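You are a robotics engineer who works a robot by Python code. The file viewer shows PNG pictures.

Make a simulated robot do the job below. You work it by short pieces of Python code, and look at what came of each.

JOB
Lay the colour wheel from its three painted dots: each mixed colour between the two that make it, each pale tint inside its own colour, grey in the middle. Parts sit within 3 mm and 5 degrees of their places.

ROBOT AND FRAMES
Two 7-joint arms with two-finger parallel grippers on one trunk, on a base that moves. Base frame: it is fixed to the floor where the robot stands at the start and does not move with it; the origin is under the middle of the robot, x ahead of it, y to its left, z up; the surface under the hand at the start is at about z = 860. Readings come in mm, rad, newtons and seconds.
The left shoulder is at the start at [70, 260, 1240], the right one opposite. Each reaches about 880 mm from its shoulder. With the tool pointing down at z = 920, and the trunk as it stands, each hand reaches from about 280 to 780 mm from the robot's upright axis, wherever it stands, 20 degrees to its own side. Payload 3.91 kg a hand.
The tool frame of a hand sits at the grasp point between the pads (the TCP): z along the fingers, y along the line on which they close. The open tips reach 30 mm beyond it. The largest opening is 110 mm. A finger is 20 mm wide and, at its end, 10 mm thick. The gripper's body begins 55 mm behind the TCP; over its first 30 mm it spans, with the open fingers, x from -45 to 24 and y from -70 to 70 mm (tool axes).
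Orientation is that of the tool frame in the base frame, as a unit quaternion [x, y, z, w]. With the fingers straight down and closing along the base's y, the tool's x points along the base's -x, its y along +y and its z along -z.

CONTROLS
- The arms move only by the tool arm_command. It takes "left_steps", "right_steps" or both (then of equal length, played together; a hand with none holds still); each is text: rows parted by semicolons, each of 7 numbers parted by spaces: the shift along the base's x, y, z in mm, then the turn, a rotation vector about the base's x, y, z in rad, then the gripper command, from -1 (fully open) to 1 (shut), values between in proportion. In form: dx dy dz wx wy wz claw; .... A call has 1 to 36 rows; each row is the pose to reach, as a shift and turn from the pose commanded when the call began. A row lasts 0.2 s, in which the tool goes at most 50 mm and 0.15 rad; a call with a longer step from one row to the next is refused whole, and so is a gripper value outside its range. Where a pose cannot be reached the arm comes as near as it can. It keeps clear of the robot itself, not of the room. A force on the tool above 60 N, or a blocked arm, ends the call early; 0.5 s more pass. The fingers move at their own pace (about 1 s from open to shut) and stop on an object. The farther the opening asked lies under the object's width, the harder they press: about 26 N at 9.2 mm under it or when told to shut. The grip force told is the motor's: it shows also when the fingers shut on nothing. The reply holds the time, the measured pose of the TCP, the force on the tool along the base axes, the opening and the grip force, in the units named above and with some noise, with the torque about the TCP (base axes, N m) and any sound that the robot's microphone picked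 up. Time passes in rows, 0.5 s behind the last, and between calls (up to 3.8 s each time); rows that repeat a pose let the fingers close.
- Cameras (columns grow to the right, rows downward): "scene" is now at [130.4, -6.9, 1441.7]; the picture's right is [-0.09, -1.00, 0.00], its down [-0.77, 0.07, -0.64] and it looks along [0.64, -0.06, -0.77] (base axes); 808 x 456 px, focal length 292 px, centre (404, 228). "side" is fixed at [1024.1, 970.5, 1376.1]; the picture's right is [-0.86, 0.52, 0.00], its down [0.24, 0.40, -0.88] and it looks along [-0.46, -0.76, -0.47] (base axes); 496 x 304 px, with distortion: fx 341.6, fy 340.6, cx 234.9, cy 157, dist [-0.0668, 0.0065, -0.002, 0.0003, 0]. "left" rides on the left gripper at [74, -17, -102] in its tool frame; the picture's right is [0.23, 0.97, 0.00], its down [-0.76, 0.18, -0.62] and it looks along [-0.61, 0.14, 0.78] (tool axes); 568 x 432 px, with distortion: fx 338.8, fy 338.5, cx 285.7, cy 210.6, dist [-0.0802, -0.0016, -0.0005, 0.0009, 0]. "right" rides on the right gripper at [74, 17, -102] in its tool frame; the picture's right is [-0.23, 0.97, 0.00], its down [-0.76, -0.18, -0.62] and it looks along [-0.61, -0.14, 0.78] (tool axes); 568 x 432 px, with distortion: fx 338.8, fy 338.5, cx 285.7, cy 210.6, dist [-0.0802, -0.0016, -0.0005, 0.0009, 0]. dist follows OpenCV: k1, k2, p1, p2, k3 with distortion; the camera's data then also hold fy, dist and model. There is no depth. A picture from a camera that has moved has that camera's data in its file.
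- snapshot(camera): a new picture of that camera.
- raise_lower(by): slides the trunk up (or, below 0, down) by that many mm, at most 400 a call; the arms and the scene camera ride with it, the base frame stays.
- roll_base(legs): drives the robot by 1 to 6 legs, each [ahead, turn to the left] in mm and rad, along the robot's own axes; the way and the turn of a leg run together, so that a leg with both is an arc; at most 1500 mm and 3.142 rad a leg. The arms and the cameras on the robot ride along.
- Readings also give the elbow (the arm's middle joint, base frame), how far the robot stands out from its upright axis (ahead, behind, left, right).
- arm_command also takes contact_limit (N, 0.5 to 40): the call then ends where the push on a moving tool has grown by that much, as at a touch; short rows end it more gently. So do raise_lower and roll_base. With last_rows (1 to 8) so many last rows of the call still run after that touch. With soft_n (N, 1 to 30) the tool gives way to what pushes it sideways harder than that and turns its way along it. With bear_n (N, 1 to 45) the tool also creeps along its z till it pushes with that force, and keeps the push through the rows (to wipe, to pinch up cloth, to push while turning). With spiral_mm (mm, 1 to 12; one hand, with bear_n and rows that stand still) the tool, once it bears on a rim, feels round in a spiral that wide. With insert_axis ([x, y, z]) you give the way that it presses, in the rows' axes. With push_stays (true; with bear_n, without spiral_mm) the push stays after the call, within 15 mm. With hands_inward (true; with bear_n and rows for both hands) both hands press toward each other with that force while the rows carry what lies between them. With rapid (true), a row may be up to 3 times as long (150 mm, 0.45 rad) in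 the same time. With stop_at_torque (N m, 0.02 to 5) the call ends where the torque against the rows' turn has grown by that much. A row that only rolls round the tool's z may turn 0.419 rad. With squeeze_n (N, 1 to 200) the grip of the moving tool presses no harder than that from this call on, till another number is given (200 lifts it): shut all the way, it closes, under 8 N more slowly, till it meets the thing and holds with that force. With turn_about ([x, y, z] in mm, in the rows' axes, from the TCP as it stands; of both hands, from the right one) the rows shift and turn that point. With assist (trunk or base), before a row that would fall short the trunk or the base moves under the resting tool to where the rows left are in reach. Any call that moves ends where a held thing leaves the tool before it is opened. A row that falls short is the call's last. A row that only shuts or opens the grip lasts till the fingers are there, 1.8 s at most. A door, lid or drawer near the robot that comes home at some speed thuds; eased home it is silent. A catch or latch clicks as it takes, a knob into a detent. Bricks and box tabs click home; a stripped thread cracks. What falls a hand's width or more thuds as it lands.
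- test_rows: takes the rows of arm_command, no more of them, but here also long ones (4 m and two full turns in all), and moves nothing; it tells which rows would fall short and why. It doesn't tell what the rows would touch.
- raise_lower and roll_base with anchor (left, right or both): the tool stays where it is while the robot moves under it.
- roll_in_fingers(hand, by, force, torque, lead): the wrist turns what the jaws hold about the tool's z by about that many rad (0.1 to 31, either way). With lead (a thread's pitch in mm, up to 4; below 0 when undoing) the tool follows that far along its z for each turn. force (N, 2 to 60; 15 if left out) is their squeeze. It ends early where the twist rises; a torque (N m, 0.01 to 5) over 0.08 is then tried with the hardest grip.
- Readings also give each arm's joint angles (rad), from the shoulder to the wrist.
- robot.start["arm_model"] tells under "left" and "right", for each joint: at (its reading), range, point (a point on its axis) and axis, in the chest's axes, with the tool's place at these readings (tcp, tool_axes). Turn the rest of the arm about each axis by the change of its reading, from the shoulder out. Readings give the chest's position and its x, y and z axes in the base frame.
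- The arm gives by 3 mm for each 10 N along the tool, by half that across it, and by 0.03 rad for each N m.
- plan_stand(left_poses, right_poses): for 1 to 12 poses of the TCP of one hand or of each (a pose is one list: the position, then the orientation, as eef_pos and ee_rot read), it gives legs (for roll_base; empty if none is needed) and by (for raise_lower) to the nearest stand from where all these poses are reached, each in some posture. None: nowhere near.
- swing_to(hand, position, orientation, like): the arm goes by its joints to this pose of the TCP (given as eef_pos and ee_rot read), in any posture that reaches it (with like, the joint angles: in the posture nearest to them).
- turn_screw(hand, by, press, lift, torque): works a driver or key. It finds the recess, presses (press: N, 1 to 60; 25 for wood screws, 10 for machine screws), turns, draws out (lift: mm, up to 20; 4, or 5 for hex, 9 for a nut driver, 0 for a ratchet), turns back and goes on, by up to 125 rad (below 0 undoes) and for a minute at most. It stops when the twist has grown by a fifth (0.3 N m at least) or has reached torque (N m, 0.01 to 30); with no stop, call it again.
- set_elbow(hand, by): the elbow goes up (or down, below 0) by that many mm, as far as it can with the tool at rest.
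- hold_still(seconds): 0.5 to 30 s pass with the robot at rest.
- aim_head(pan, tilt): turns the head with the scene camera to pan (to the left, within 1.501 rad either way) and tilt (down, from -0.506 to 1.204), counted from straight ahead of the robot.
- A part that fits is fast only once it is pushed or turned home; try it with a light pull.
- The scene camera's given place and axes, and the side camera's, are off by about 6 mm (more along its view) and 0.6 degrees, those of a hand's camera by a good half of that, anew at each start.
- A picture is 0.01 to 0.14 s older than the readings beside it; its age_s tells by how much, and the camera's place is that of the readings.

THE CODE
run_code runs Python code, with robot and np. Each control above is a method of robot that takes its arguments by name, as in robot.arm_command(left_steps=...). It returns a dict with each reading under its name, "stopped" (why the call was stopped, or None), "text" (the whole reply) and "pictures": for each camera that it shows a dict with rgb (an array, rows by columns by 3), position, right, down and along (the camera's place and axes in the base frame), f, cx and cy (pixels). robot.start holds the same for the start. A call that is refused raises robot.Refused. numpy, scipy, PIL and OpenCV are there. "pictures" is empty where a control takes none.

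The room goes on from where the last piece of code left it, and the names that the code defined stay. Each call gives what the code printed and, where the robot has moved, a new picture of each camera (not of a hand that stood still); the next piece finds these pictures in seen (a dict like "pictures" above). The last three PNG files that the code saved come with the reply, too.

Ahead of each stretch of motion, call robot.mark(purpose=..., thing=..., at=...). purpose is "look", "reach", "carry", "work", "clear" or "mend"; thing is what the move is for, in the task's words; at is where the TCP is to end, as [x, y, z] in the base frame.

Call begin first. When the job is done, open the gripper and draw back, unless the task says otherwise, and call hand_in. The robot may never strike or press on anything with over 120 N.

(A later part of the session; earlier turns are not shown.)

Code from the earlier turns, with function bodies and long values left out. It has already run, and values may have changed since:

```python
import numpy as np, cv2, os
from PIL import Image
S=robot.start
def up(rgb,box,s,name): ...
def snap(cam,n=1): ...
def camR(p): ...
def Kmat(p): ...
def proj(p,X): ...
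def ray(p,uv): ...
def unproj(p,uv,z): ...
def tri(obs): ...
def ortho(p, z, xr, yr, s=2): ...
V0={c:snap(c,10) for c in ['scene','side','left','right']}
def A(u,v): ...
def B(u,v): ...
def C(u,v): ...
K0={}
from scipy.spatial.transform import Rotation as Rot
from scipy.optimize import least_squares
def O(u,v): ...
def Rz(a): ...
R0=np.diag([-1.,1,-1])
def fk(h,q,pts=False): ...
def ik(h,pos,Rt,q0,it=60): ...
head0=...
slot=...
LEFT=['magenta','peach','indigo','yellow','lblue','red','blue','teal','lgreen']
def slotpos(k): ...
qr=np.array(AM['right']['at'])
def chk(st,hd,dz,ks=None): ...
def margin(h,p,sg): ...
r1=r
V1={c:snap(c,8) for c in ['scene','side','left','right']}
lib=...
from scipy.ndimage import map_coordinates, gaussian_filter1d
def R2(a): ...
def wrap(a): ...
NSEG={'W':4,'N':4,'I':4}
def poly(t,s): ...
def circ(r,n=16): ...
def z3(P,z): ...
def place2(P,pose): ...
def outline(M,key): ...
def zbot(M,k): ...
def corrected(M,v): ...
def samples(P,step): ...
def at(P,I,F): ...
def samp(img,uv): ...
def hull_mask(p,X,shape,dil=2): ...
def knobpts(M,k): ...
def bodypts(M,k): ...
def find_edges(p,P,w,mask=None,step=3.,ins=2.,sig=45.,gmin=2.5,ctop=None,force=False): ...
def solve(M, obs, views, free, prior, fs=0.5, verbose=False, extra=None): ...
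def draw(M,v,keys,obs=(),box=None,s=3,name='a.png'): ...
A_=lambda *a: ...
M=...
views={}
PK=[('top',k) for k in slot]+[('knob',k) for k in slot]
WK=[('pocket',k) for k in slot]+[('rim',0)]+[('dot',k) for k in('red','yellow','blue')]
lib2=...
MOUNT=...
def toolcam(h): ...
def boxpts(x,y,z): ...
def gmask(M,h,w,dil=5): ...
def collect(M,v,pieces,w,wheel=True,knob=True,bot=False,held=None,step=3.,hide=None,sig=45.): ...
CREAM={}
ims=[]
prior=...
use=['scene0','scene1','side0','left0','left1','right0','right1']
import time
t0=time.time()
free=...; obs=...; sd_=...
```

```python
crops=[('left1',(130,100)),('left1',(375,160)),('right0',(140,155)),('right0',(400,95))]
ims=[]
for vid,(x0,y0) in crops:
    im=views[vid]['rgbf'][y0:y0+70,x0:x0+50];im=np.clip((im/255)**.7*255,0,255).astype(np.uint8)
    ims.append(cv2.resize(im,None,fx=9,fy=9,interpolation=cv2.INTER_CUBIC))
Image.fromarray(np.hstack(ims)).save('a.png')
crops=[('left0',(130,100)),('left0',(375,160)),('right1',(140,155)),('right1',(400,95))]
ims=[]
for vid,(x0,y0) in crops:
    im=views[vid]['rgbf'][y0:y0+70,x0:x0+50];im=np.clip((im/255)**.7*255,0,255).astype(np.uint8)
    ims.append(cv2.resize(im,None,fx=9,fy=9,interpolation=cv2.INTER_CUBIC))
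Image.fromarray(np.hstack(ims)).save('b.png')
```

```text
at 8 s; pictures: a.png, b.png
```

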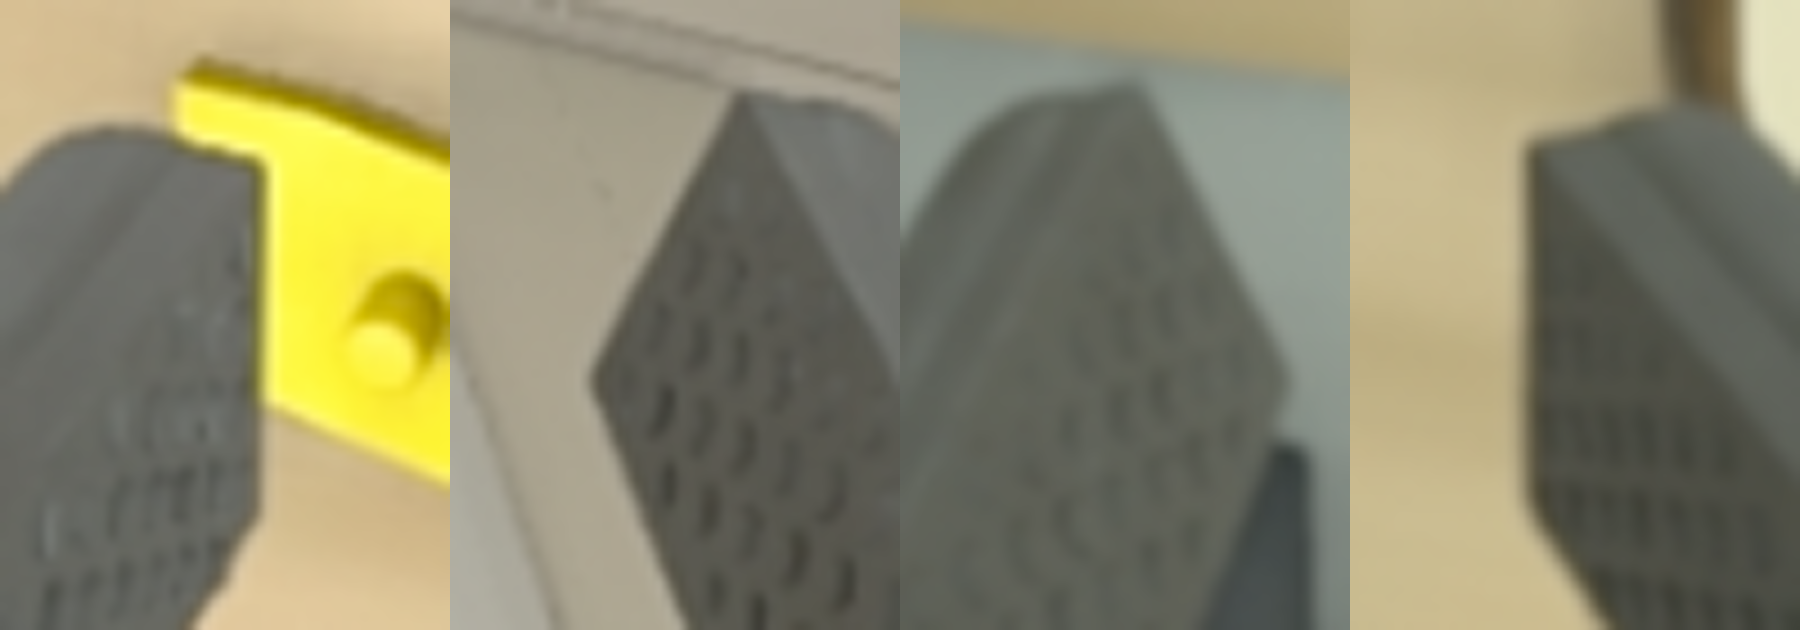

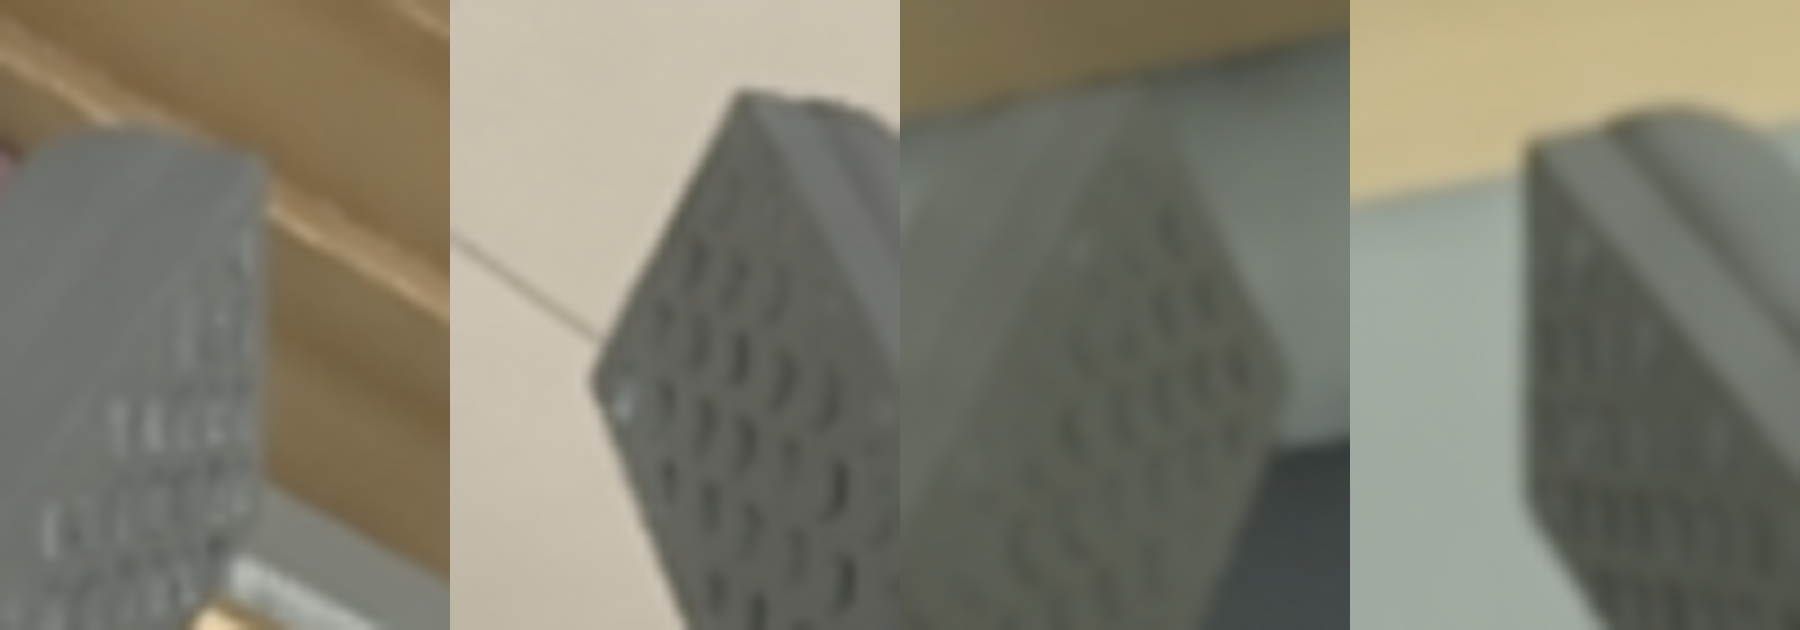

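```python
def cz(x0,y0,u,v): return (x0+(u+.5)/9-.5,y0+(v+.5)/9-.5)
FC={'left':np.array([cz(130,100,268,160),cz(130,100,262,517),cz(375,160,292,87),cz(375,160,140,380)]),
'right':np.array([cz(140,155,237,75),cz(140,155,394,382),cz(400,95,175,143),cz(400,95,175,500)])}
MF={}
for h in FC:
    def f(x):
        M2=dict(M);M2['m_'+h]=x[:6];a=x[6]
        return np.r_[((proj(corrected(M2,toolcam(h)),A_([a,-55,30],[-a,-55,30],[a,55,30],[-a,55,30]))-FC[h])/.4).ravel(),(x[3:6]-M['m_'+h][3:])/2]
    s=least_squares(f,np.r_[M['m_'+h],10]);print(h,s.x,s.fun,np.sqrt(np.diag(np.linalg.inv(s.jac.T@s.jac))));MF[h]=s.x[:6]
    M2=dict(M);M2['m_'+h]=s.x[:6];print(corrected(M2,toolcam(h))['position'])
```

```text
left [-0.21 -0.96 -0.2  -2.78  0.67 -0.56  9.54] [-0.38  0.12  0.39 -0.05  0.25 -0.03 -0.24 -0.07  0.06  0.06 -0.13] [0.35 0.32 0.26 1.99 1.97 1.29 0.1 ]
[  75.41  -17.01 -100.55]
right [-2.46  1.67  3.15  0.29  0.63  0.02  9.46] [ 0.61  1.13 -0.57 -0.97  0.12 -1.17 -0.18  1.04 -0.01  0.12 -0.15] [0.35 0.31 0.25 1.99 1.97 1.28 0.1 ]
[  71.97   14.27 -100.07]
at 8 s; pictures: none, as the robot has not moved
```

```python
_outline=outline
def outline(M,key):
    if key[0]=='finger': a=9.5;return A_([a,-55,30],[-a,-55,30],[a,55,30],[-a,55,30])
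    return _outline(M,key)
FOBS=[]
for h in FC:
    v=toolcam(h);v['id']='tool'+h;views[v['id']]=v
    FOBS.append((v['id'],('finger',0),dict(I=np.tile(np.arange(4),2),F=np.zeros(8),uv=np.tile(FC[h],(2,1)),n=np.repeat(np.eye(2),4,0),w=3.)))
def toolpose(r,h): return np.array(r[h+'_eef_pos'],float),Rot.from_quat(r[h+'_ee_rot']).as_matrix()
def handview(v,r,h,vid):
    # nominal camera pose = mean of the camera's own data and the TCP reading with the nominal mount
    v=dict(v);t,Rt=toolpose(r,h);Rm=camR(toolcam(h))
    v['given']=(v['position'].copy(),camR(v));v['tcp']=(t,Rt)
    R1=Rm@Rt.T;R=camR(dict(zip(('right','down','along'),R1+camR(v))))
    v['position']=(t+Rt@MOUNT[h][0]+v['position'])/2;v['right'],v['down'],v['along']=R
    v['cam']=h;v['id']=vid;v['w']=r[h+'_gripper_width']
    if 'rgbf' not in v: v['rgbf']=v['rgb'].astype(np.float32)
    views[vid]=v;M['v_'+vid]=np.zeros(6);prior['v_'+vid]=(np.zeros(6),[1.1,1.1,1.1,1.5,1.5,1.5]);return v
for nme,V,rr in(('0',V0,S),('1',V1,r1)):
    for h in('left','right'): handview(V[h],rr,h,h+nme)
OBS={}
for it,w in enumerate([4,2]):
    for vid in use:
        v=views[vid];hand=v['cam'] in('left','right')
        if it==0: OBS[vid]=[o for o in obs if o[0]==vid]
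        else: OBS[vid]=collect(M,v,list(slot) if v['cam']!='side' else LEFT,2,knob=hand,step=3.5)
    rs,sd_=solve(M,sum(OBS.values(),[])+FOBS,views,free,prior,fs=.5)
for k in['m_left','m_right','wheel','zw','zb','knob','p_red','sW','qW']: print(k,M[k],sd_[k])
HD=-0.378;ST=A_(225.5,234.)
def torob(p): p=np.asarray(p,float);return np.r_[R2(-HD)@(p[:2]-ST),p[2]-1240]
def slotxy(k,M_=None):
    M_=M_ or M;t,a=slot[k];a=M_['wheel'][2]+np.radians(a)
    r=0 if t=='H' else (M_['q'+t][0]-M_['s'+t][0]+M_['q'+t][4]-M_['s'+t][4])/2
    return np.r_[M_['wheel'][:2]+r*A_(np.cos(a),np.sin(a)),a]
q7={}
for k in slot:
    h='left' if k in LEFT else 'right';sg=1 if h=='left' else -1
    q7[k]=[ik(h,torob(np.r_[xy,930]),Rz(-sg*1.2)@R0,qr,150)[0][6] for xy in(M['p_'+k][:2],slotxy(k)[:2])]
import itertools
def plan(h,groups,p0,y0):
    sg=1 if h=='left' else -1;ys=np.arange(-5.4,5.4,.1);best=None
    for perm in itertools.product(*[list(itertools.permutations(g)) for g in groups]):
        seq=sum(map(list,perm),[]);state=[(0,y0,[])];pp=p0
        for k in seq:
            a=M['p_'+k];b=slotxy(k);d=wrap(b[2]-a[2]);ds=[d,d-np.sign(d)*2*np.pi] if k!='grey' else [(d+np.pi/6)%(np.pi/3)-np.pi/6+j*np.pi/3 for j in(-1,0,1)]
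            c0=np.array([s[0] for s in state]);yp=np.array([s[1] for s in state]);new=[]
            cost=lambda L,r:np.maximum((L+100)/45,np.abs(r)/.14)+.25*np.abs(r)/.14
            for d in ds:
                if abs(d)>3.5: continue
                for y in ys:
                    qa=q7[k][0]+sg*y+1.2;qb=q7[k][1]+sg*(y+d)+1.2
                    if max(abs(qa),abs(qb))>2.55: continue
                    c=c0+cost(np.linalg.norm(a[:2]-pp),y-yp);i=c.argmin()
                    new.append((c[i]+cost(np.linalg.norm(b[:2]-a[:2]),d)+.3*((sg*y+1.5)**2+(sg*(y+d)+1.5)**2),y+d,state[i][2]+[(k,round(y,2),round(y+d,2))]))
            state=new;pp=b[:2]
        s=min(state,key=lambda s:s[0])
        if best is None or s[0]<best[0]: best=s
    return best
PL=plan('left',[['red'],['yellow','blue'],['teal','indigo','magenta'],['lgreen','lblue','peach']],A_(768,550),0);print(PL)
PR=plan('right',[['orange','green','purple'],['verm','amber','lime'],['lyellow','pink','lilac'],['grey']],A_(672,-245),0);print(PR)
```

```text
m_left [-0.42 -0.92 -0.13 -2.38  1.95 -0.8 ] [0.36 0.32 0.22 2.05 2.04 1.11]
m_right [-2.47  1.63  3.1   0.09  0.69 -0.05] [0.27 0.32 0.22 2.05 1.5  1.15]
wheel [680.17  47.19  -0.39] [0.75 0.66 0.  ]
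zw [885.51] [0.94]
zb [865.2] [0.94]
knob [ 4.74 14.39] [0.06 0.22]
p_red [776.34 532.63  -1.78] [0.93 0.93 0.  ]
sW [-24.82  26.38  17.08  39.97  23.16] [0.15 0.12 0.18 0.13 0.15]
qW [ 87.55  26.35 130.28  40.46 136.44] [0.2  0.22 0.36 0.25 0.28]
(np.float64(275.80749409832293), np.float64(-0.5849112330504891), [('red', np.float64(-0.1), np.float64(-0.81)), ('blue', np.float64(-0.8), np.float64(-3.76)), ('yellow', np.float64(-3.8), np.float64(-0.39)), ('magenta', np.float64(-1.5), np.float64(-1.0)), ('teal', np.float64(-1.0), np.float64(-3.9)), ('indigo', np.float64(-3.9), np.float64(-1.28)), ('lblue', np.float64(-1.8), np.float64(-0.84)), ('lgreen', np.float64(-0.9), np.float64(-2.81)), ('peach', np.float64(-2.8), np.float64(-0.58))])
(np.float64(269.21170183001226), np.float64(1.9389661313408917), [('green', np.float64(-0.0), np.float64(2.8)), ('orange', np.float64(1.6), np.float64(1.6)), ('purple', np.float64(1.5), np.float64(1.32)), ('lime', np.float64(0.9), np.float64(1.91)), ('verm', np.float64(0.7), np.float64(2.37)), ('amber', np.float64(2.1), np.float64(4.28)), ('lilac', np.float64(4.3), np.float64(0.83)), ('lyellow', np.float64(0.9), np.float64(0.53)), ('pink', np.float64(0.5), np.float64(2.62)), ('grey', np.float64(2.6), np.float64(1.94))])
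at 8 s; pictures: none, as the robot has not moved
```

```python
lib3=r'''
from scipy.interpolate import splprep, splev
def claw(w): return float(np.clip(1-2*w/110,-1,1))
def yaw_of(R): X=R@R0;return np.arctan2(X[1,0]-X[0,1],X[0,0]+X[1,1])
def quat(yaw): return [float(x) for x in Rot.from_matrix(Rz(yaw)@R0).as_quat()]
CMD={};LOG=[]
def smoothpath(pts,rad):
    pts=[np.asarray(p,float) for p in pts];out=[pts[0]]
    for i in range(1,len(pts)-1):
        a,b,c=pts[i-1:i+2];la,lc=np.linalg.norm(a-b),np.linalg.norm(c-b);ra=rad[i-1]
        ra=(ra,ra) if np.isscalar(ra) else ra
        p=b+(a-b)/la*min(ra[0],la*(1 if i==1 else .5));q=b+(c-b)/lc*min(ra[1],lc*(1 if i==len(pts)-2 else .5))
        for t in np.linspace(0,1,25): out.append((1-t)**2*p+2*t*(1-t)*b+t*t*q)
    out.append(pts[-1]);out=np.array(out);s=np.r_[0,np.cumsum(np.linalg.norm(np.diff(out,axis=0),axis=1))]
    ss=np.linspace(0,s[-1],600);return np.array([np.interp(ss,s,out[:,j]) for j in range(3)]).T,ss
def traj(pts,rad,dyaw,s0=0,s1=0,vmax=46.,wmax=.14,v0=14.,v1=8.,acc=13.,n=None):
    # flowing rows along a rounded polyline; the turn runs between s0 mm after the start and s1 mm before the end
    P,s=smoothpath(pts,rad);L=s[-1];u=np.clip((s-s0)/max(L-s0-s1,1e-6),0,1)
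    k=np.minimum(1,np.minimum(u,1-u)/.12);Y=np.r_[0,np.cumsum((k[1:]+k[:-1])/2)];Y=Y/Y[-1]*dyaw
    v=np.minimum(vmax,np.minimum(np.sqrt(v0**2/4+2*acc*s),np.sqrt(v1**2/4+2*acc*.7*(L-s))))
    dt=np.maximum(np.diff(s)/((v[1:]+v[:-1])/2),np.abs(np.diff(Y))/wmax);T=np.r_[0,np.cumsum(dt)]
    n=max(n or 0,int(np.ceil(T[-1])));t=np.linspace(0,T[-1],n+1)[1:]
    return np.c_[np.array([np.interp(t,T,P[:,j]) for j in range(3)]).T-P[0],np.zeros((n,2)),np.interp(t,T,Y)]
def txt(rows,g):
    g=np.broadcast_to(g,len(rows));return ';'.join(' '.join('%.4f'%x for x in list(r)+[c]) for r,c in zip(rows,g))
def note(h,r,rows=None,gain=.25):
    t,R=toolpose(r,h);y=yaw_of(R)
    c=CMD[h]
    if rows is not None: c['p']=c['p']+rows[-1][:3];c['y']=c['y']+rows[-1][5]
    e=t-c['p'];ey=wrap(y-c['y']);tilt=Rot.from_matrix(R@(Rz(y)@R0).T).as_rotvec()[:2]
    print(h,'t',r['time'],'stopped',r['stopped'],'| tcp',t,'off cmd',e.round(1),'yaw off %.4f'%ey,'tilt',(tilt*1e3).round(1),'| F',r[h+'_contact_force'],'w',r[h+'_gripper_width'],'grip',r[h+'_grip_force'],'q',r[h+'_joint angles'])
    for ln in r['text'].split('\n'):
        if any(w in ln.lower() for w in('sound','short','heard','thud','click','slip','left the')): print('   !!',ln)
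    LOG.append((h,c['p'].copy(),c['y'],{k:v for k,v in r.items() if k!='pictures'}))
    if r['stopped']: c['p']=t.copy();c['y']+=ey
    c['r']=r
def move(h,rows,g,**kw):
    r=robot.arm_command(**{h+'_steps':txt(rows,g)},**kw);note(h,r,rows);return r
def mark(purpose,thing,at): robot.mark(purpose=purpose,thing=thing,at=[round(float(x),1) for x in at])
NAME={'red':'red piece','yellow':'yellow piece','blue':'blue piece','orange':'orange piece (mixed colour)','green':'green piece (mixed colour)','purple':'purple piece (mixed colour)','verm':'red-orange piece (mixed colour)','amber':'yellow-orange piece (mixed colour)','lime':'yellow-green piece (mixed colour)','teal':'blue-green piece (mixed colour)','indigo':'blue-purple piece (mixed colour)','magenta':'red-purple piece (mixed colour)','lyellow':'pale yellow tint','lgreen':'pale green tint','lblue':'pale blue tint','lilac':'pale purple tint','pink':'pale red tint','peach':'pale orange tint','grey':'grey piece'}
'''
open('lib3.py','w').write(lib3);exec(lib3)
for h in('left','right'):
    t,R=toolpose(r1,h);CMD[h]={'p':t,'y':yaw_of(R),'r':r1}
c=CMD['left'];pk=np.r_[M['p_red'][:2],970];pl=np.r_[slotxy('red')[:2],940]
rows=np.array([np.r_[pk-c['p'],0,0,-.2],np.r_[pl-c['p'],0,0,-.9]])
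print(robot.test_rows(left_steps=txt(rows,0))['text'])
q0=np.array(r1['left_joint angles'])
for yy in(-.1,-.4):
  for seed in(qr,A_(2.6,.7,-2.3,1.9,-1.3,.6,2.2),A_(1.6,1.,-1.5,1.9,-1.3,.6,2.2),A_(1.,1.2,-1.,1.9,-1.3,.6,2.2)):
    q1,e=ik('left',torob(pk+[0,0,10]),Rz(yy)@R0,seed,200);print(q1,e,fk('left',q1,True)[2][3])
    print(np.array([np.r_[fk('left',q0+(q1-q0)*t)[0]+[0,0,1240],np.degrees(np.arccos(-fk('left',q0+(q1-q0)*t)[1][2,2]*.9999))] for t in np.linspace(0,1,9)]).round().T)
```

```text
left hand would fall short: row 2 (row 2: joint 1, 2 at its end (1 is at the shoulder); short by 358.0 mm and 0.419 rad; another posture of the arm reaches the last pose; with assist the robot looks for a place from which the rows are in reach)
[ 2.04  1.24 -2.17  2.03 -1.37  0.07  2.23] 0.00048095954857009434 [209.9  609.02  51.89]
[[ 389.  348.  318.  307.  315.  335.  359.  382.  402.]
 [ 494.  550.  574.  568.  542.  508.  479.  468.  481.]
 [1176. 1154. 1109. 1056. 1009.  976.  960.  961.  980.]
 [   1.    4.    9.   13.   17.   18.   16.   10.    1.]]
[ 2.17  1.2  -2.36  2.04 -1.28  0.08  2.24] 0.006011023375766434 [212.1  604.81  70.73]
[[ 389.  346.  316.  308.  320.  341.  365.  386.  402.]
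 [ 494.  551.  572.  561.  529.  491.  463.  457.  481.]
 [1176. 1151. 1102. 1046.  998.  967.  953.  957.  980.]
 [   1.    5.   10.   16.   20.   21.   18.   11.    1.]]
[ 2.03  1.24 -2.16  2.03 -1.37  0.06  2.23] 0.04606728448008561 [209.76 609.26  50.69]
[[ 389.  348.  318.  307.  315.  335.  359.  382.  402.]
 [ 494.  550.  574.  569.  543.  509.  480.  469.  481.]
 [1176. 1154. 1110. 1057. 1009.  976.  961.  961.  980.]
 [   1.    4.    9.   13.   17.   18.   16.   10.    1.]]
[ 2.08  1.23 -2.22  2.04 -1.34  0.07  2.23] 0.01245748780287844 [210.39 608.03  57.02]
[[ 389.  347.  317.  307.  316.  337.  361.  383.  402.]
 [ 494.  550.  573.  566.  539.  504.  475.  465.  481.]
 [1176. 1153. 1107. 1053. 1006.  973.  958.  960.  980.]
 [   1.    4.    9.   14.   18.   19.   17.   10.    1.]]
[ 2.05  1.23 -2.19  2.04 -1.36  0.07  1.93] 0.0004510380656844826 [210.05 608.72  53.5 ]
[[ 389.  347.  317.  307.  316.  336.  359.  382.  402.]
 [ 494.  550.  574.  568.  541.  507.  478.  467.  481.]
 [1176. 1154. 1109. 1055. 1008.  975.  959.  961.  980.]
 [   1.    4.    9.   14.   17.   18.   16.   10.    1.]]
[ 2.18  1.2  -2.37  2.04 -1.28  0.09  1.94] 0.0051021950745997425 [212.25 604.52  71.8 ]
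[[ 389.  346.  316.  308.  320.  342.  365.  386.  402.]
 [ 494.  551.  572.  561.  529.  490.  462.  457.  481.]
 [1176. 1151. 1102. 1046.  997.  966.  953.  957.  980.]
 [   1.    5.   10.   16.   20.   21.   18.   11.    1.]]
[ 2.04  1.24 -2.17  2.03 -1.37  0.07  1.93] 0.14558561214756807 [209.84 609.04  51.94]
[[ 389.  348.  318.  307.  315.  335.  359.  382.  402.]
 [ 494.  550.  574.  568.  542.  508.  479.  468.  481.]
 [1176. 1154. 1109. 1056. 1009.  976.  960.  961.  980.]
 [   1.    4.    9.   13.   17.   18.   16.   10.    1.]]
[ 2.08  1.23 -2.23  2.04 -1.34  0.07  1.93] 0.02867631914931827 [210.42 607.96  57.37]
[[ 389.  347.  317.  307.  317.  337.  361.  383.  402.]
 [ 494.  550.  573.  566.  539.  503.  475.  465.  481.]
 [1176. 1153. 1107. 1053. 1006.  973.  958.  960.  980.]
 [   1.    4.    9.   14.   18.   19.   17.   10.    1.]]
at 8 s; pictures: scene, side
```

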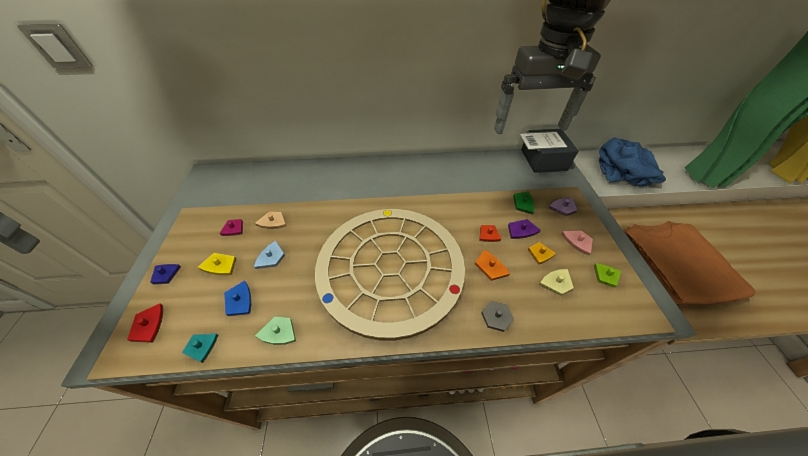

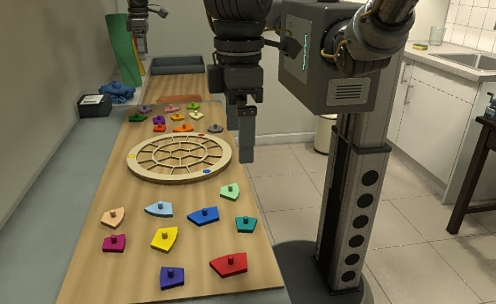

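```python
pk=np.r_[M['p_red'][:2],1000.];yw=HD-0.2
q1,e=ik('left',torob(pk),Rz(-0.2)@R0,A_(2.1,1.22,-2.25,2.04,-1.33,.07,2.1),200);print(q1,e)
mark('reach',NAME['red'],pk)
r=robot.swing_to(hand='left',position=[float(x) for x in pk],orientation=quat(yw),like=[float(x) for x in q1])
CMD['left']={'p':pk.copy(),'y':yw};note('left',r);print(r['text'])
def grab(h,vid,n=3):
    v=snap(h,n);return handview(v,CMD[h]['r'],h,vid)
v=grab('left','L1')
draw(M,v,PK,s=2.5,box=(0,0,568,300));
```

```text
[ 2.15  1.22 -2.24  2.05 -1.38  0.11  2.14] 0.002484077787619251
left t 12.5 stopped None | tcp [ 776.7  531.7 1000.4] off cmd [ 0.4 -0.9  0.4] yaw off 0.0022 tilt [2.5 1.3] | F [0.1, 0.0, 0.0] w 109.8 grip 0.1 q [2.138, 1.218, -2.224, 2.04, -1.388, 0.117, 2.138]
time: 12.5
left_eef_pos: [776.7, 531.7, 1000.4]
left_ee_rot: [0.284, 0.959, 0.001, -0.001]
left_contact_force: [0.1, 0.0, 0.0]
left_ft_torque: [0.03, 0.03, -0.03]
left_gripper_width: 109.8
left_grip_force: 0.1
left_joint angles: [2.138, 1.218, -2.224, 2.04, -1.388, 0.117, 2.138]
left_elbow: [642.7, 721.9, 1307.5]
right_eef_pos: [672.5, -244.3, 1170.9]
right_ee_rot: [0.186, 0.983, 0.0, -0.001]
right_contact_force: [-0.5, 0.7, 0.2]
right_ft_torque: [0.02, 0.02, -0.02]
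right_gripper_width: 109.9
right_grip_force: 0.0
right_joint angles: [2.175, 0.417, -2.096, 1.337, -1.464, 0.588, 2.375]
right_elbow: [428.7, -262.9, 1425.0]
trunk travel left (down, up): [-750.0, 190.0]
robot x, y, heading: [225.4, 235.6, -0.38]
stands out: [646.0, 284.0, 685.0, 472.0]
chest position: [224.9, 233.6, 1239.2]
chest axes: [[0.9304, -0.3666, -0.0001], [0.3666, 0.9304, -0.0001], [0.0001, 0.0001, 1.0]]
head pan, tilt: [-0.087, 0.878]
at 12 s; pictures: scene, left, side, a.png
```

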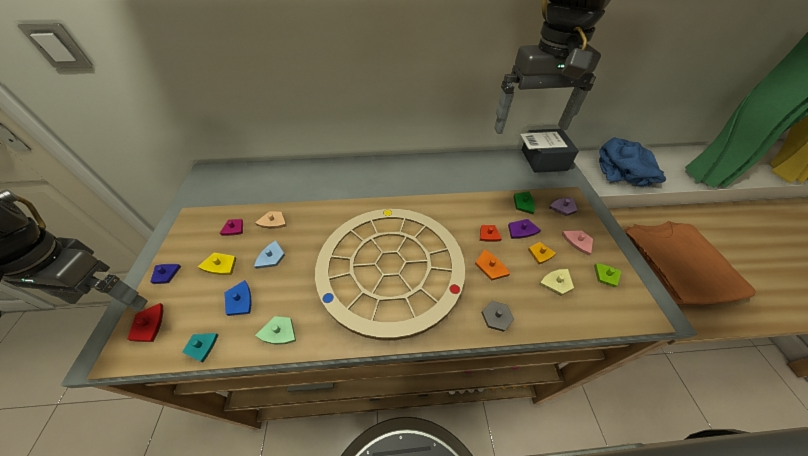

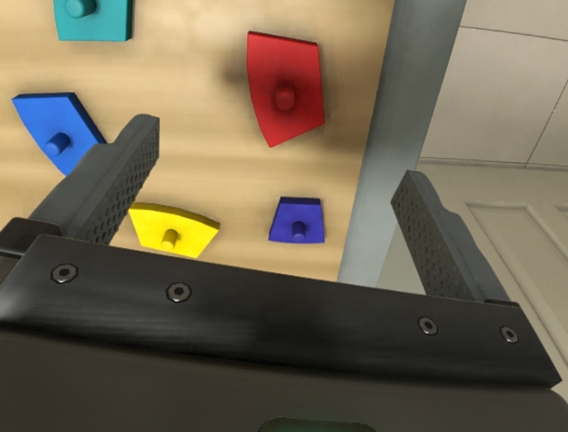

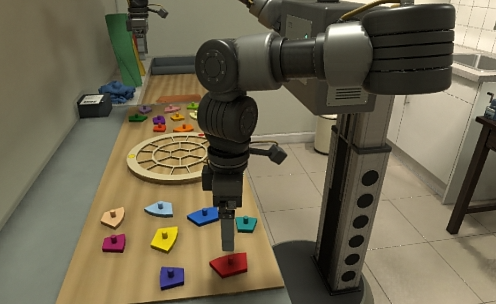

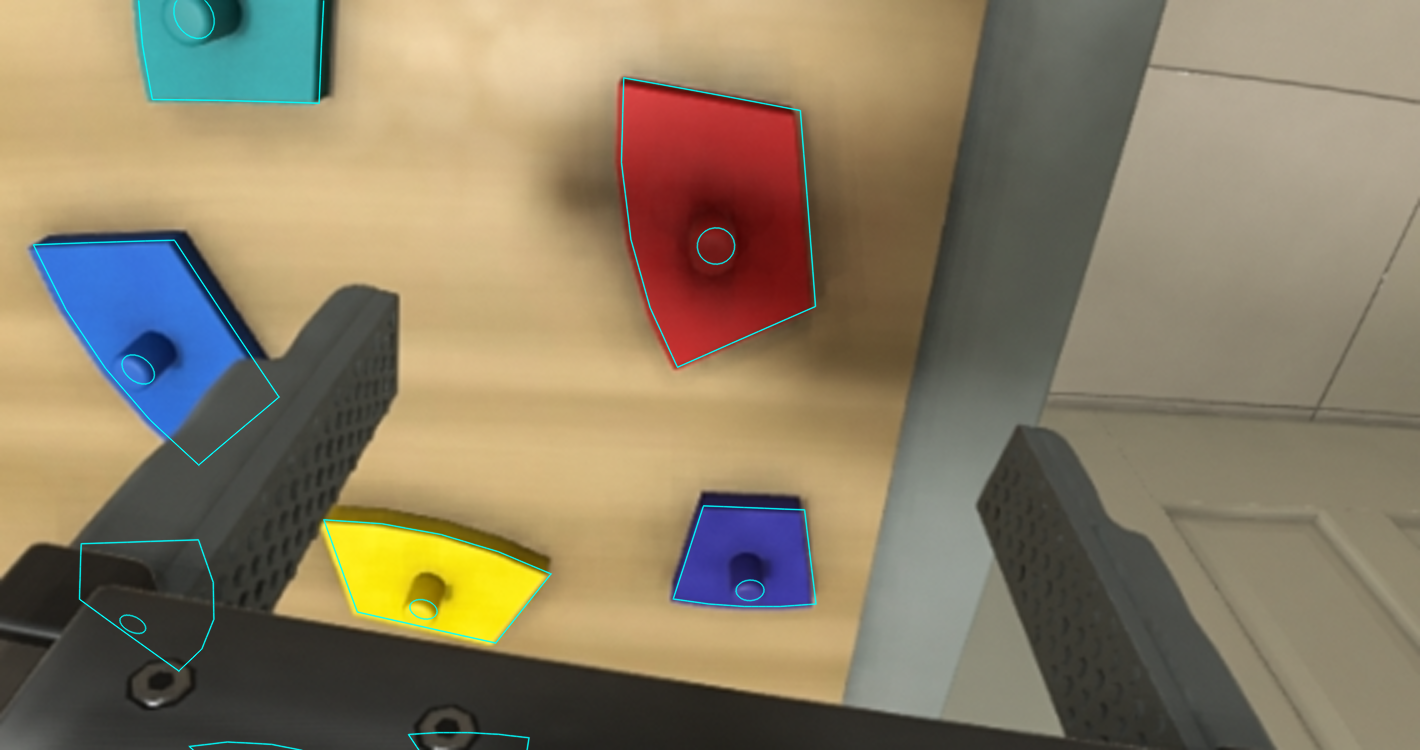

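```python
def tool_of(M,v):
    p=corrected(M,v);q=corrected(M,toolcam(v['cam']));Rt=camR(p).T@camR(q);return p['position']-Rt@q['position'],Rt
SHAPE=['sW','sN','sI','sH','qW','qN','qI','qH','rim','dot','knob']
def fitview(v,pieces,ws=(6,3,2),extra=(),**kw):
    for w in ws:
        ob=collect(M,v,pieces,w,knob=w<3,**kw);rs,sd_=solve(M,ob,views,['v_'+v['id']]+list(extra),prior,fs=max(.4,w/4))
    OBS[v['id']]=ob;a=np.concatenate(rs);print(v['id'],'n',len(a),'med',np.median(np.abs(a)).round(3),'out',(np.abs(a)>1).mean().round(2),'corr',M['v_'+v['id']]);return ob
def bundle(extra=()):
    fr=['m_'+c for c in V0]+['v_'+u for u in OBS]+['p_'+k for k in slot]+['wheel','zw','zb']+SHAPE+list(extra)
    return solve(M,sum(OBS.values(),[])+FOBS,views,fr,prior,fs=.4)
ob=fitview(v,LEFT,wheel=False);rs,sd_=bundle()
for k in['m_left','wheel','zw','zb','knob','p_red','sW','sN','v_L1']: print(k,M[k],sd_[k])
t,Rt=tool_of(M,v);print(t,yaw_of(Rt)-CMD['left']['y'],Rt[:,2]*1e3)
# side walls: silhouette edge below the top edge
p=corrected(M,v)
for k in('yellow','indigo','blue'):
    P=outline(M,('top',k));
    for i in range(len(P)):
        X=(P[i]+P[(i+1)%len(P)])/2;T=P[(i+1)%len(P)]-P[i];N=A_(T[1],-T[0],0);N/=np.linalg.norm(N);d=p['position']-X;d/=np.linalg.norm(d)
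        if N@d>.45:
            zz=np.arange(-3,15,.1);c=samp(v['rgbf'],proj(p,X-np.outer(zz,[0,0,1])));g=np.linalg.norm(gaussian_filter1d(c,4,axis=0,order=1),axis=1)
            print(k,i,zz[:60][g[:60].argmax()].round(1),zz[70:][g[70:].argmax()].round(1))
draw(M,v,PK,ob,s=7,box=(130,180,340,275),name='a.png');draw(M,v,PK,ob,s=7,box=(0,0,200,180),name='b.png');up(v['rgb'],(20,110,100,180),12,'c.png')
```

```text
L1 n 221 med 0.288 out 0.12 corr [ 1.07 -1.13  0.61 -0.63  0.08 -0.49]
m_left [-0.44 -0.97 -0.14 -2.74  2.03 -0.74] [0.3  0.28 0.22 1.76 1.66 1.03]
wheel [680.04  47.09  -0.39] [0.65 0.61 0.  ]
zw [885.99] [0.77]
zb [865.66] [0.77]
knob [ 4.77 14.69] [0.06 0.19]
p_red [776.73 532.01  -1.77] [0.73 0.71 0.  ]
sW [-24.89  26.27  17.07  39.89  23.1 ] [0.14 0.11 0.17 0.12 0.15]
sN [-24.39  16.87  18.61  26.12  21.17] [0.18 0.11 0.25 0.12 0.21]
v_L1 [ 0.65 -0.71  0.31 -0.43  0.24 -0.17] [0.74 0.66 0.62 1.28 1.26 1.02]
[776.16 532.55 999.35] 0.001665124707381116 [   -1.73     1.23 -1000.  ]
yellow 1 0.3 9.7
yellow 2 0.3 9.8
yellow 3 0.2 9.7
yellow 4 0.0 10.2
indigo 6 0.1 9.5
blue 6 0.0 9.5
at 12 s; pictures: a.png, b.png, c.png
```

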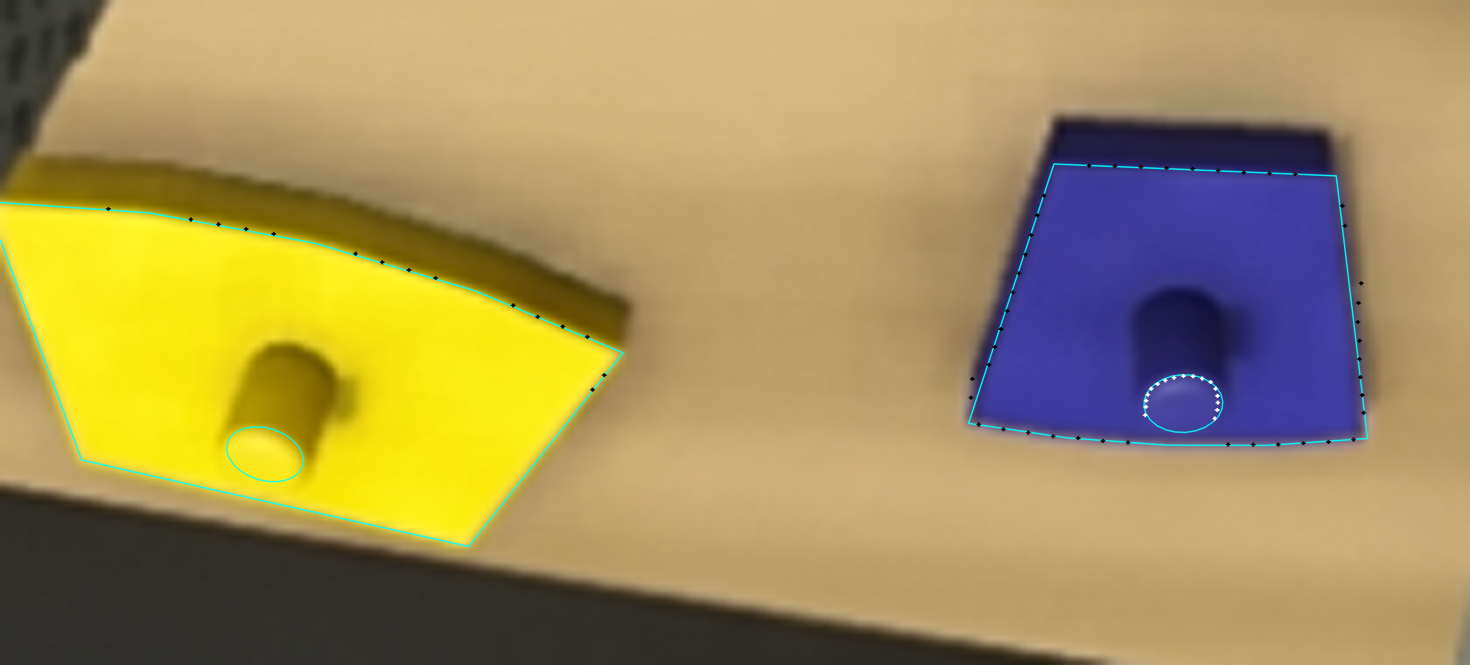

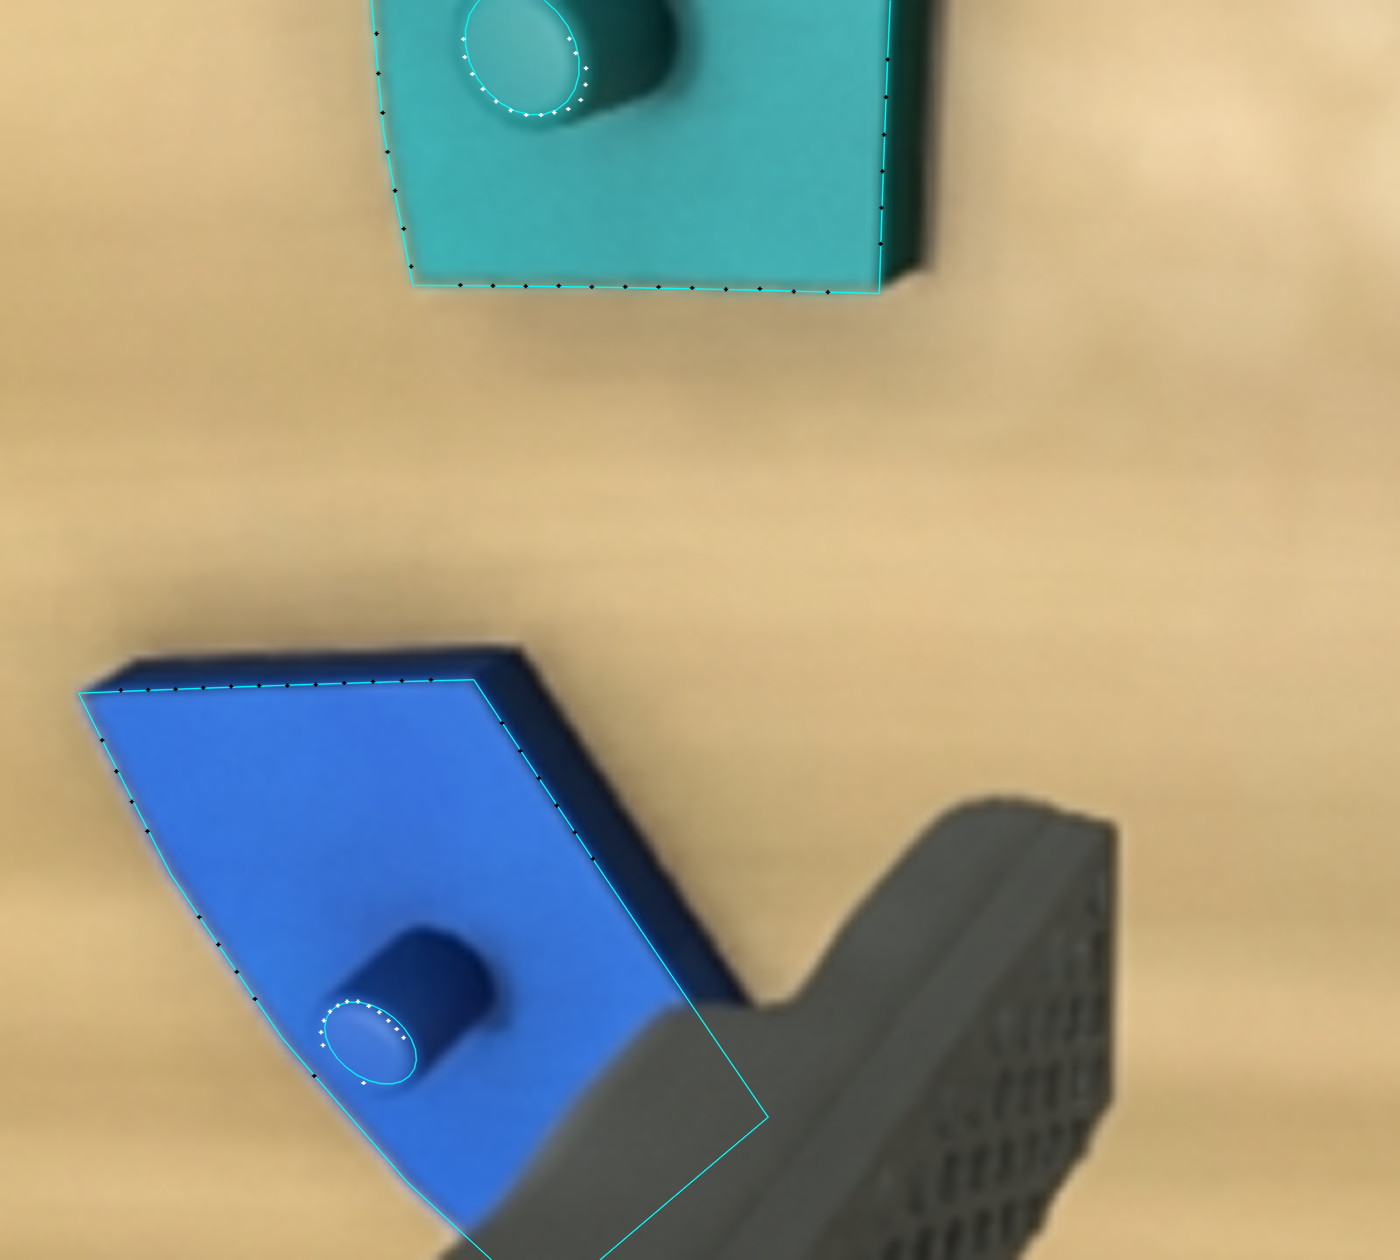

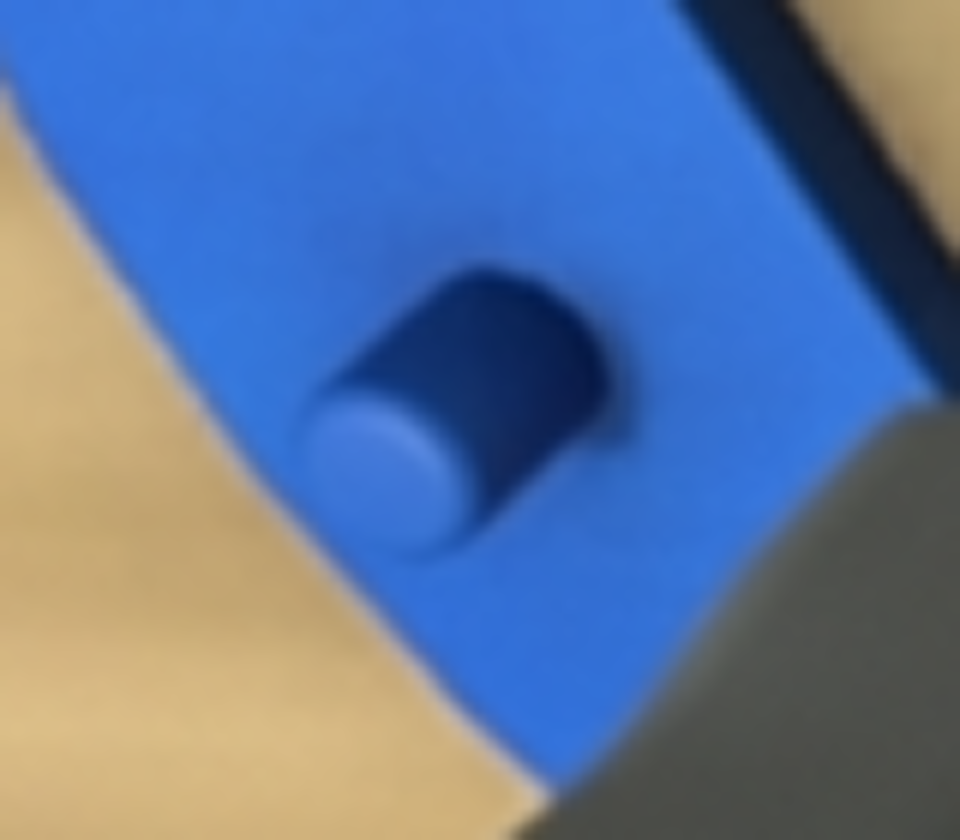

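```python
def gmask(M,h,w,dil=4):
    p=corrected(M,toolcam(h));m=np.zeros((432,568),bool)
    for s in(1,-1):
        m|=hull_mask(p,boxpts((-10.3,10.3),(s*w/2,s*(w/2+10)),(30,0)),m.shape,dil)
        m|=hull_mask(p,boxpts((-10.5,10.5),(s*w/2,s*(w/2+15)),(5,-45)),m.shape,dil)
        m|=hull_mask(p,boxpts((-14,14),(s*w/2,s*(w/2+22)),(-32,-55)),m.shape,dil)
    P=np.array([[0,224],[568,303],[568,432],[0,432]] if h=='left' else [[568,217],[0,293],[0,432],[568,432]],np.int32)
    mm=np.zeros(m.shape,np.uint8);cv2.fillPoly(mm,[P],1)
    return m|(mm>0)
OPEN=32.;GAP=2.5
c=CMD['left'];tg=np.r_[M['p_red'][:2],M['zb'][0]+10+GAP+30];d=tg-t;print(d)
rows=traj([c['p'],c['p']+d*[1,1,.5],c['p']+d],[20],0,v1=5);print(rows[:,:3].round(1).tolist())
mark('reach',NAME['red'],tg)
r=move('left',rows,claw(OPEN))
v=grab('left','L2');ob=fitview(v,LEFT,wheel=False)
t,Rt=tool_of(M,v);print(t,t-tg,Rt[:,2]*1e3)
im=draw(M,v,PK,ob,s=3,box=(0,0,568,300),name=None)
m=cv2.resize(gmask(M,'left',v['w'])[:300].astype(np.uint8),None,fx=3,fy=3);cs,_=cv2.findContours(m,cv2.RETR_LIST,cv2.CHAIN_APPROX_NONE);cv2.drawContours(im,cs,-1,(0,255,0),1);Image.fromarray(im).save('a.png')
```

```text
[  0.56  -0.54 -91.18]
[[0.1, -0.1, -10.6], [0.4, -0.4, -30.6], [0.5, -0.5, -55.3], [0.6, -0.5, -73.8], [0.6, -0.5, -85.8], [0.6, -0.5, -91.2]]
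left t 14.1 stopped None | tcp [776.1 531.6 908.5] off cmd [-0.8 -0.5 -0.3] yaw off 0.0022 tilt [ 1.9 -0.6] | F [0.0, -1.0, 1.7] w 32.4 grip 0.1 q [1.861, 1.199, -2.232, 1.965, -1.171, -0.049, 2.089]
L2 n 56 med 0.204 out 0.12 corr [-0.31 -0.33  0.51 -0.74  0.28 -1.33]
[775.79 531.37 908.08] [-0.93 -0.64 -0.08] [    0.8      1.06 -1000.  ]
at 14 s; pictures: scene, left, side, a.png
```

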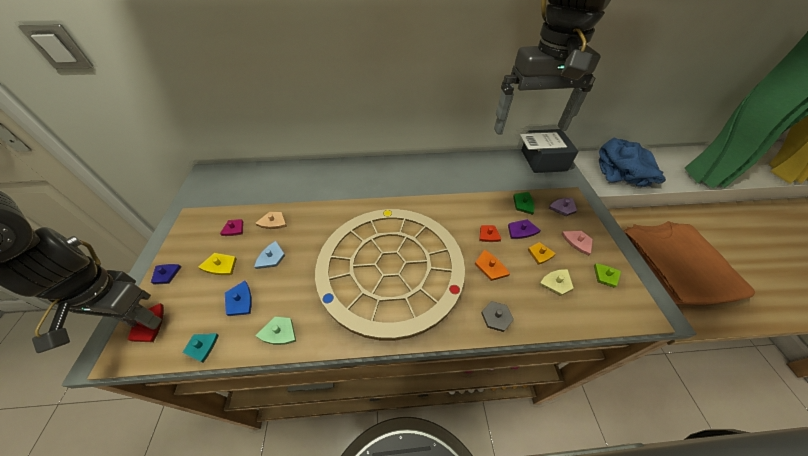

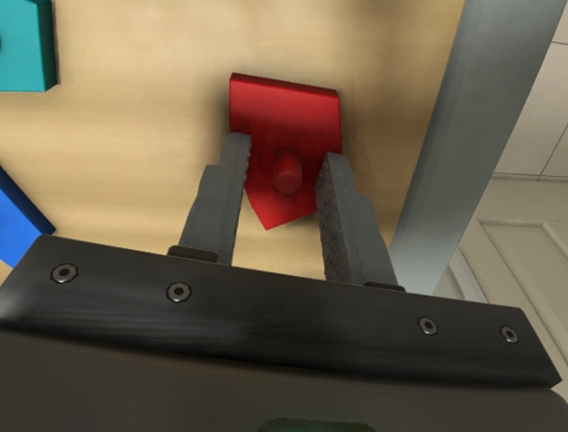

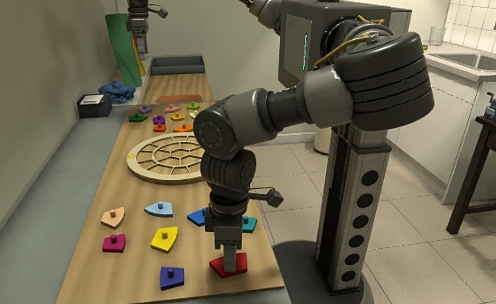

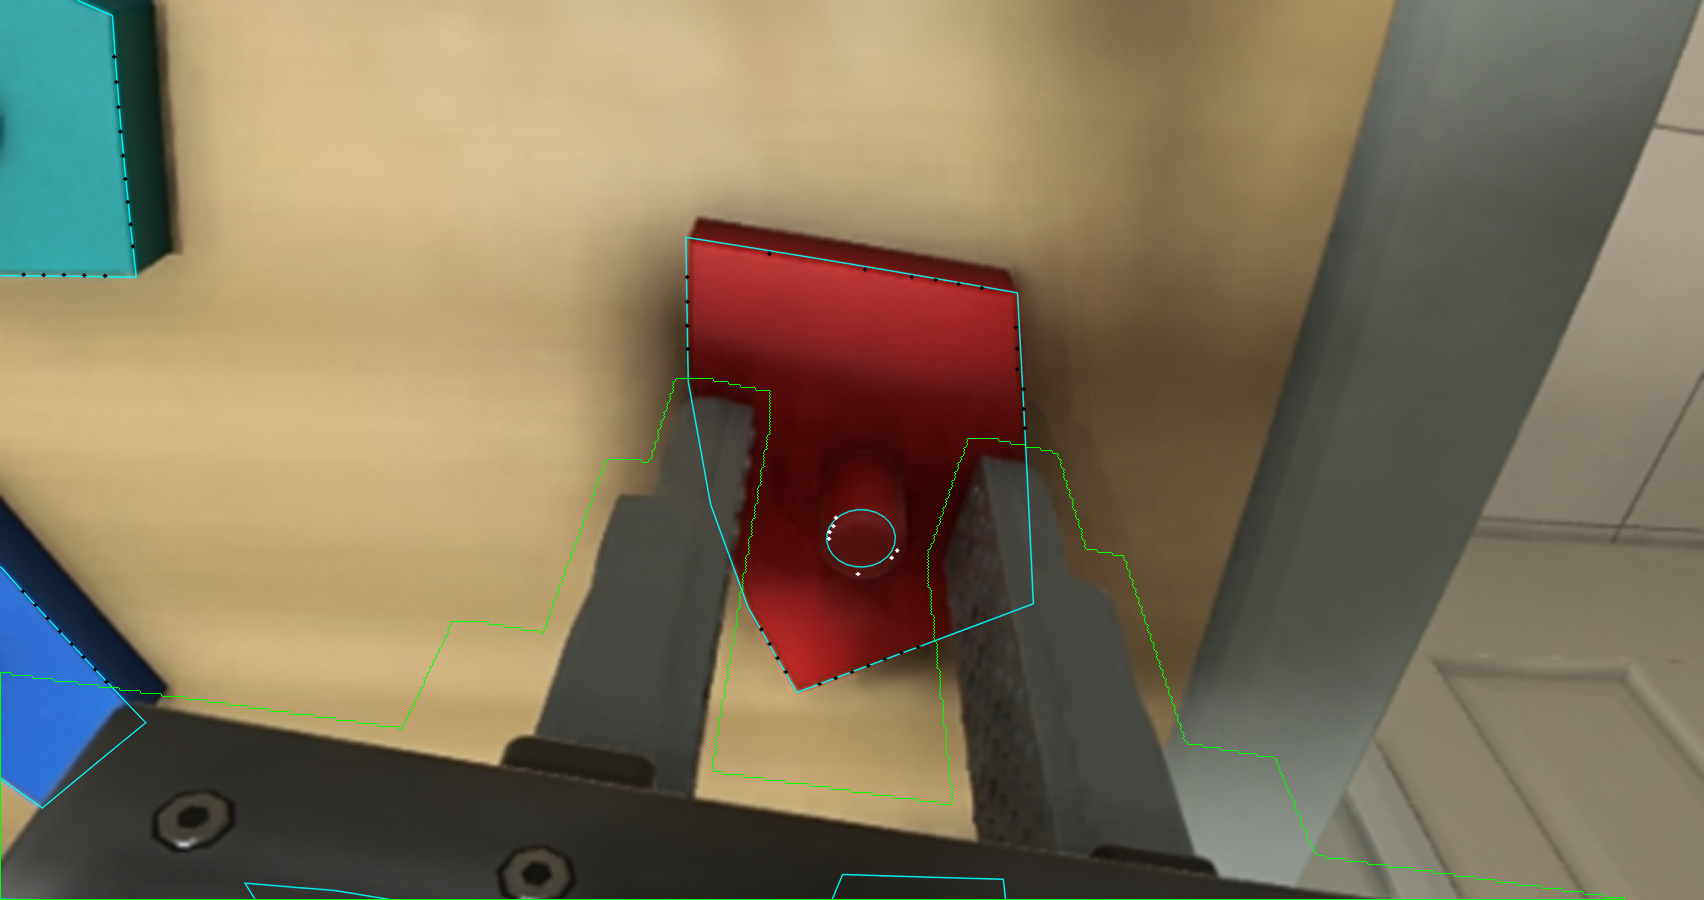

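```python
r=move('left',np.zeros((1,6)),1)
v=grab('left','L3')
draw(M,v,PK,(),s=5,box=(180,40,400,260));
```

```text
left t 14.8 stopped None | tcp [776.3 531.8 908.9] off cmd [-0.6 -0.3  0.1] yaw off -0.0003 tilt [0. 0.] | F [-0.3, 1.1, 2.2] w 10.5 grip 25.9 q [1.861, 1.201, -2.231, 1.967, -1.173, -0.051, 2.091]
at 15 s; pictures: scene, left, side, a.png
```

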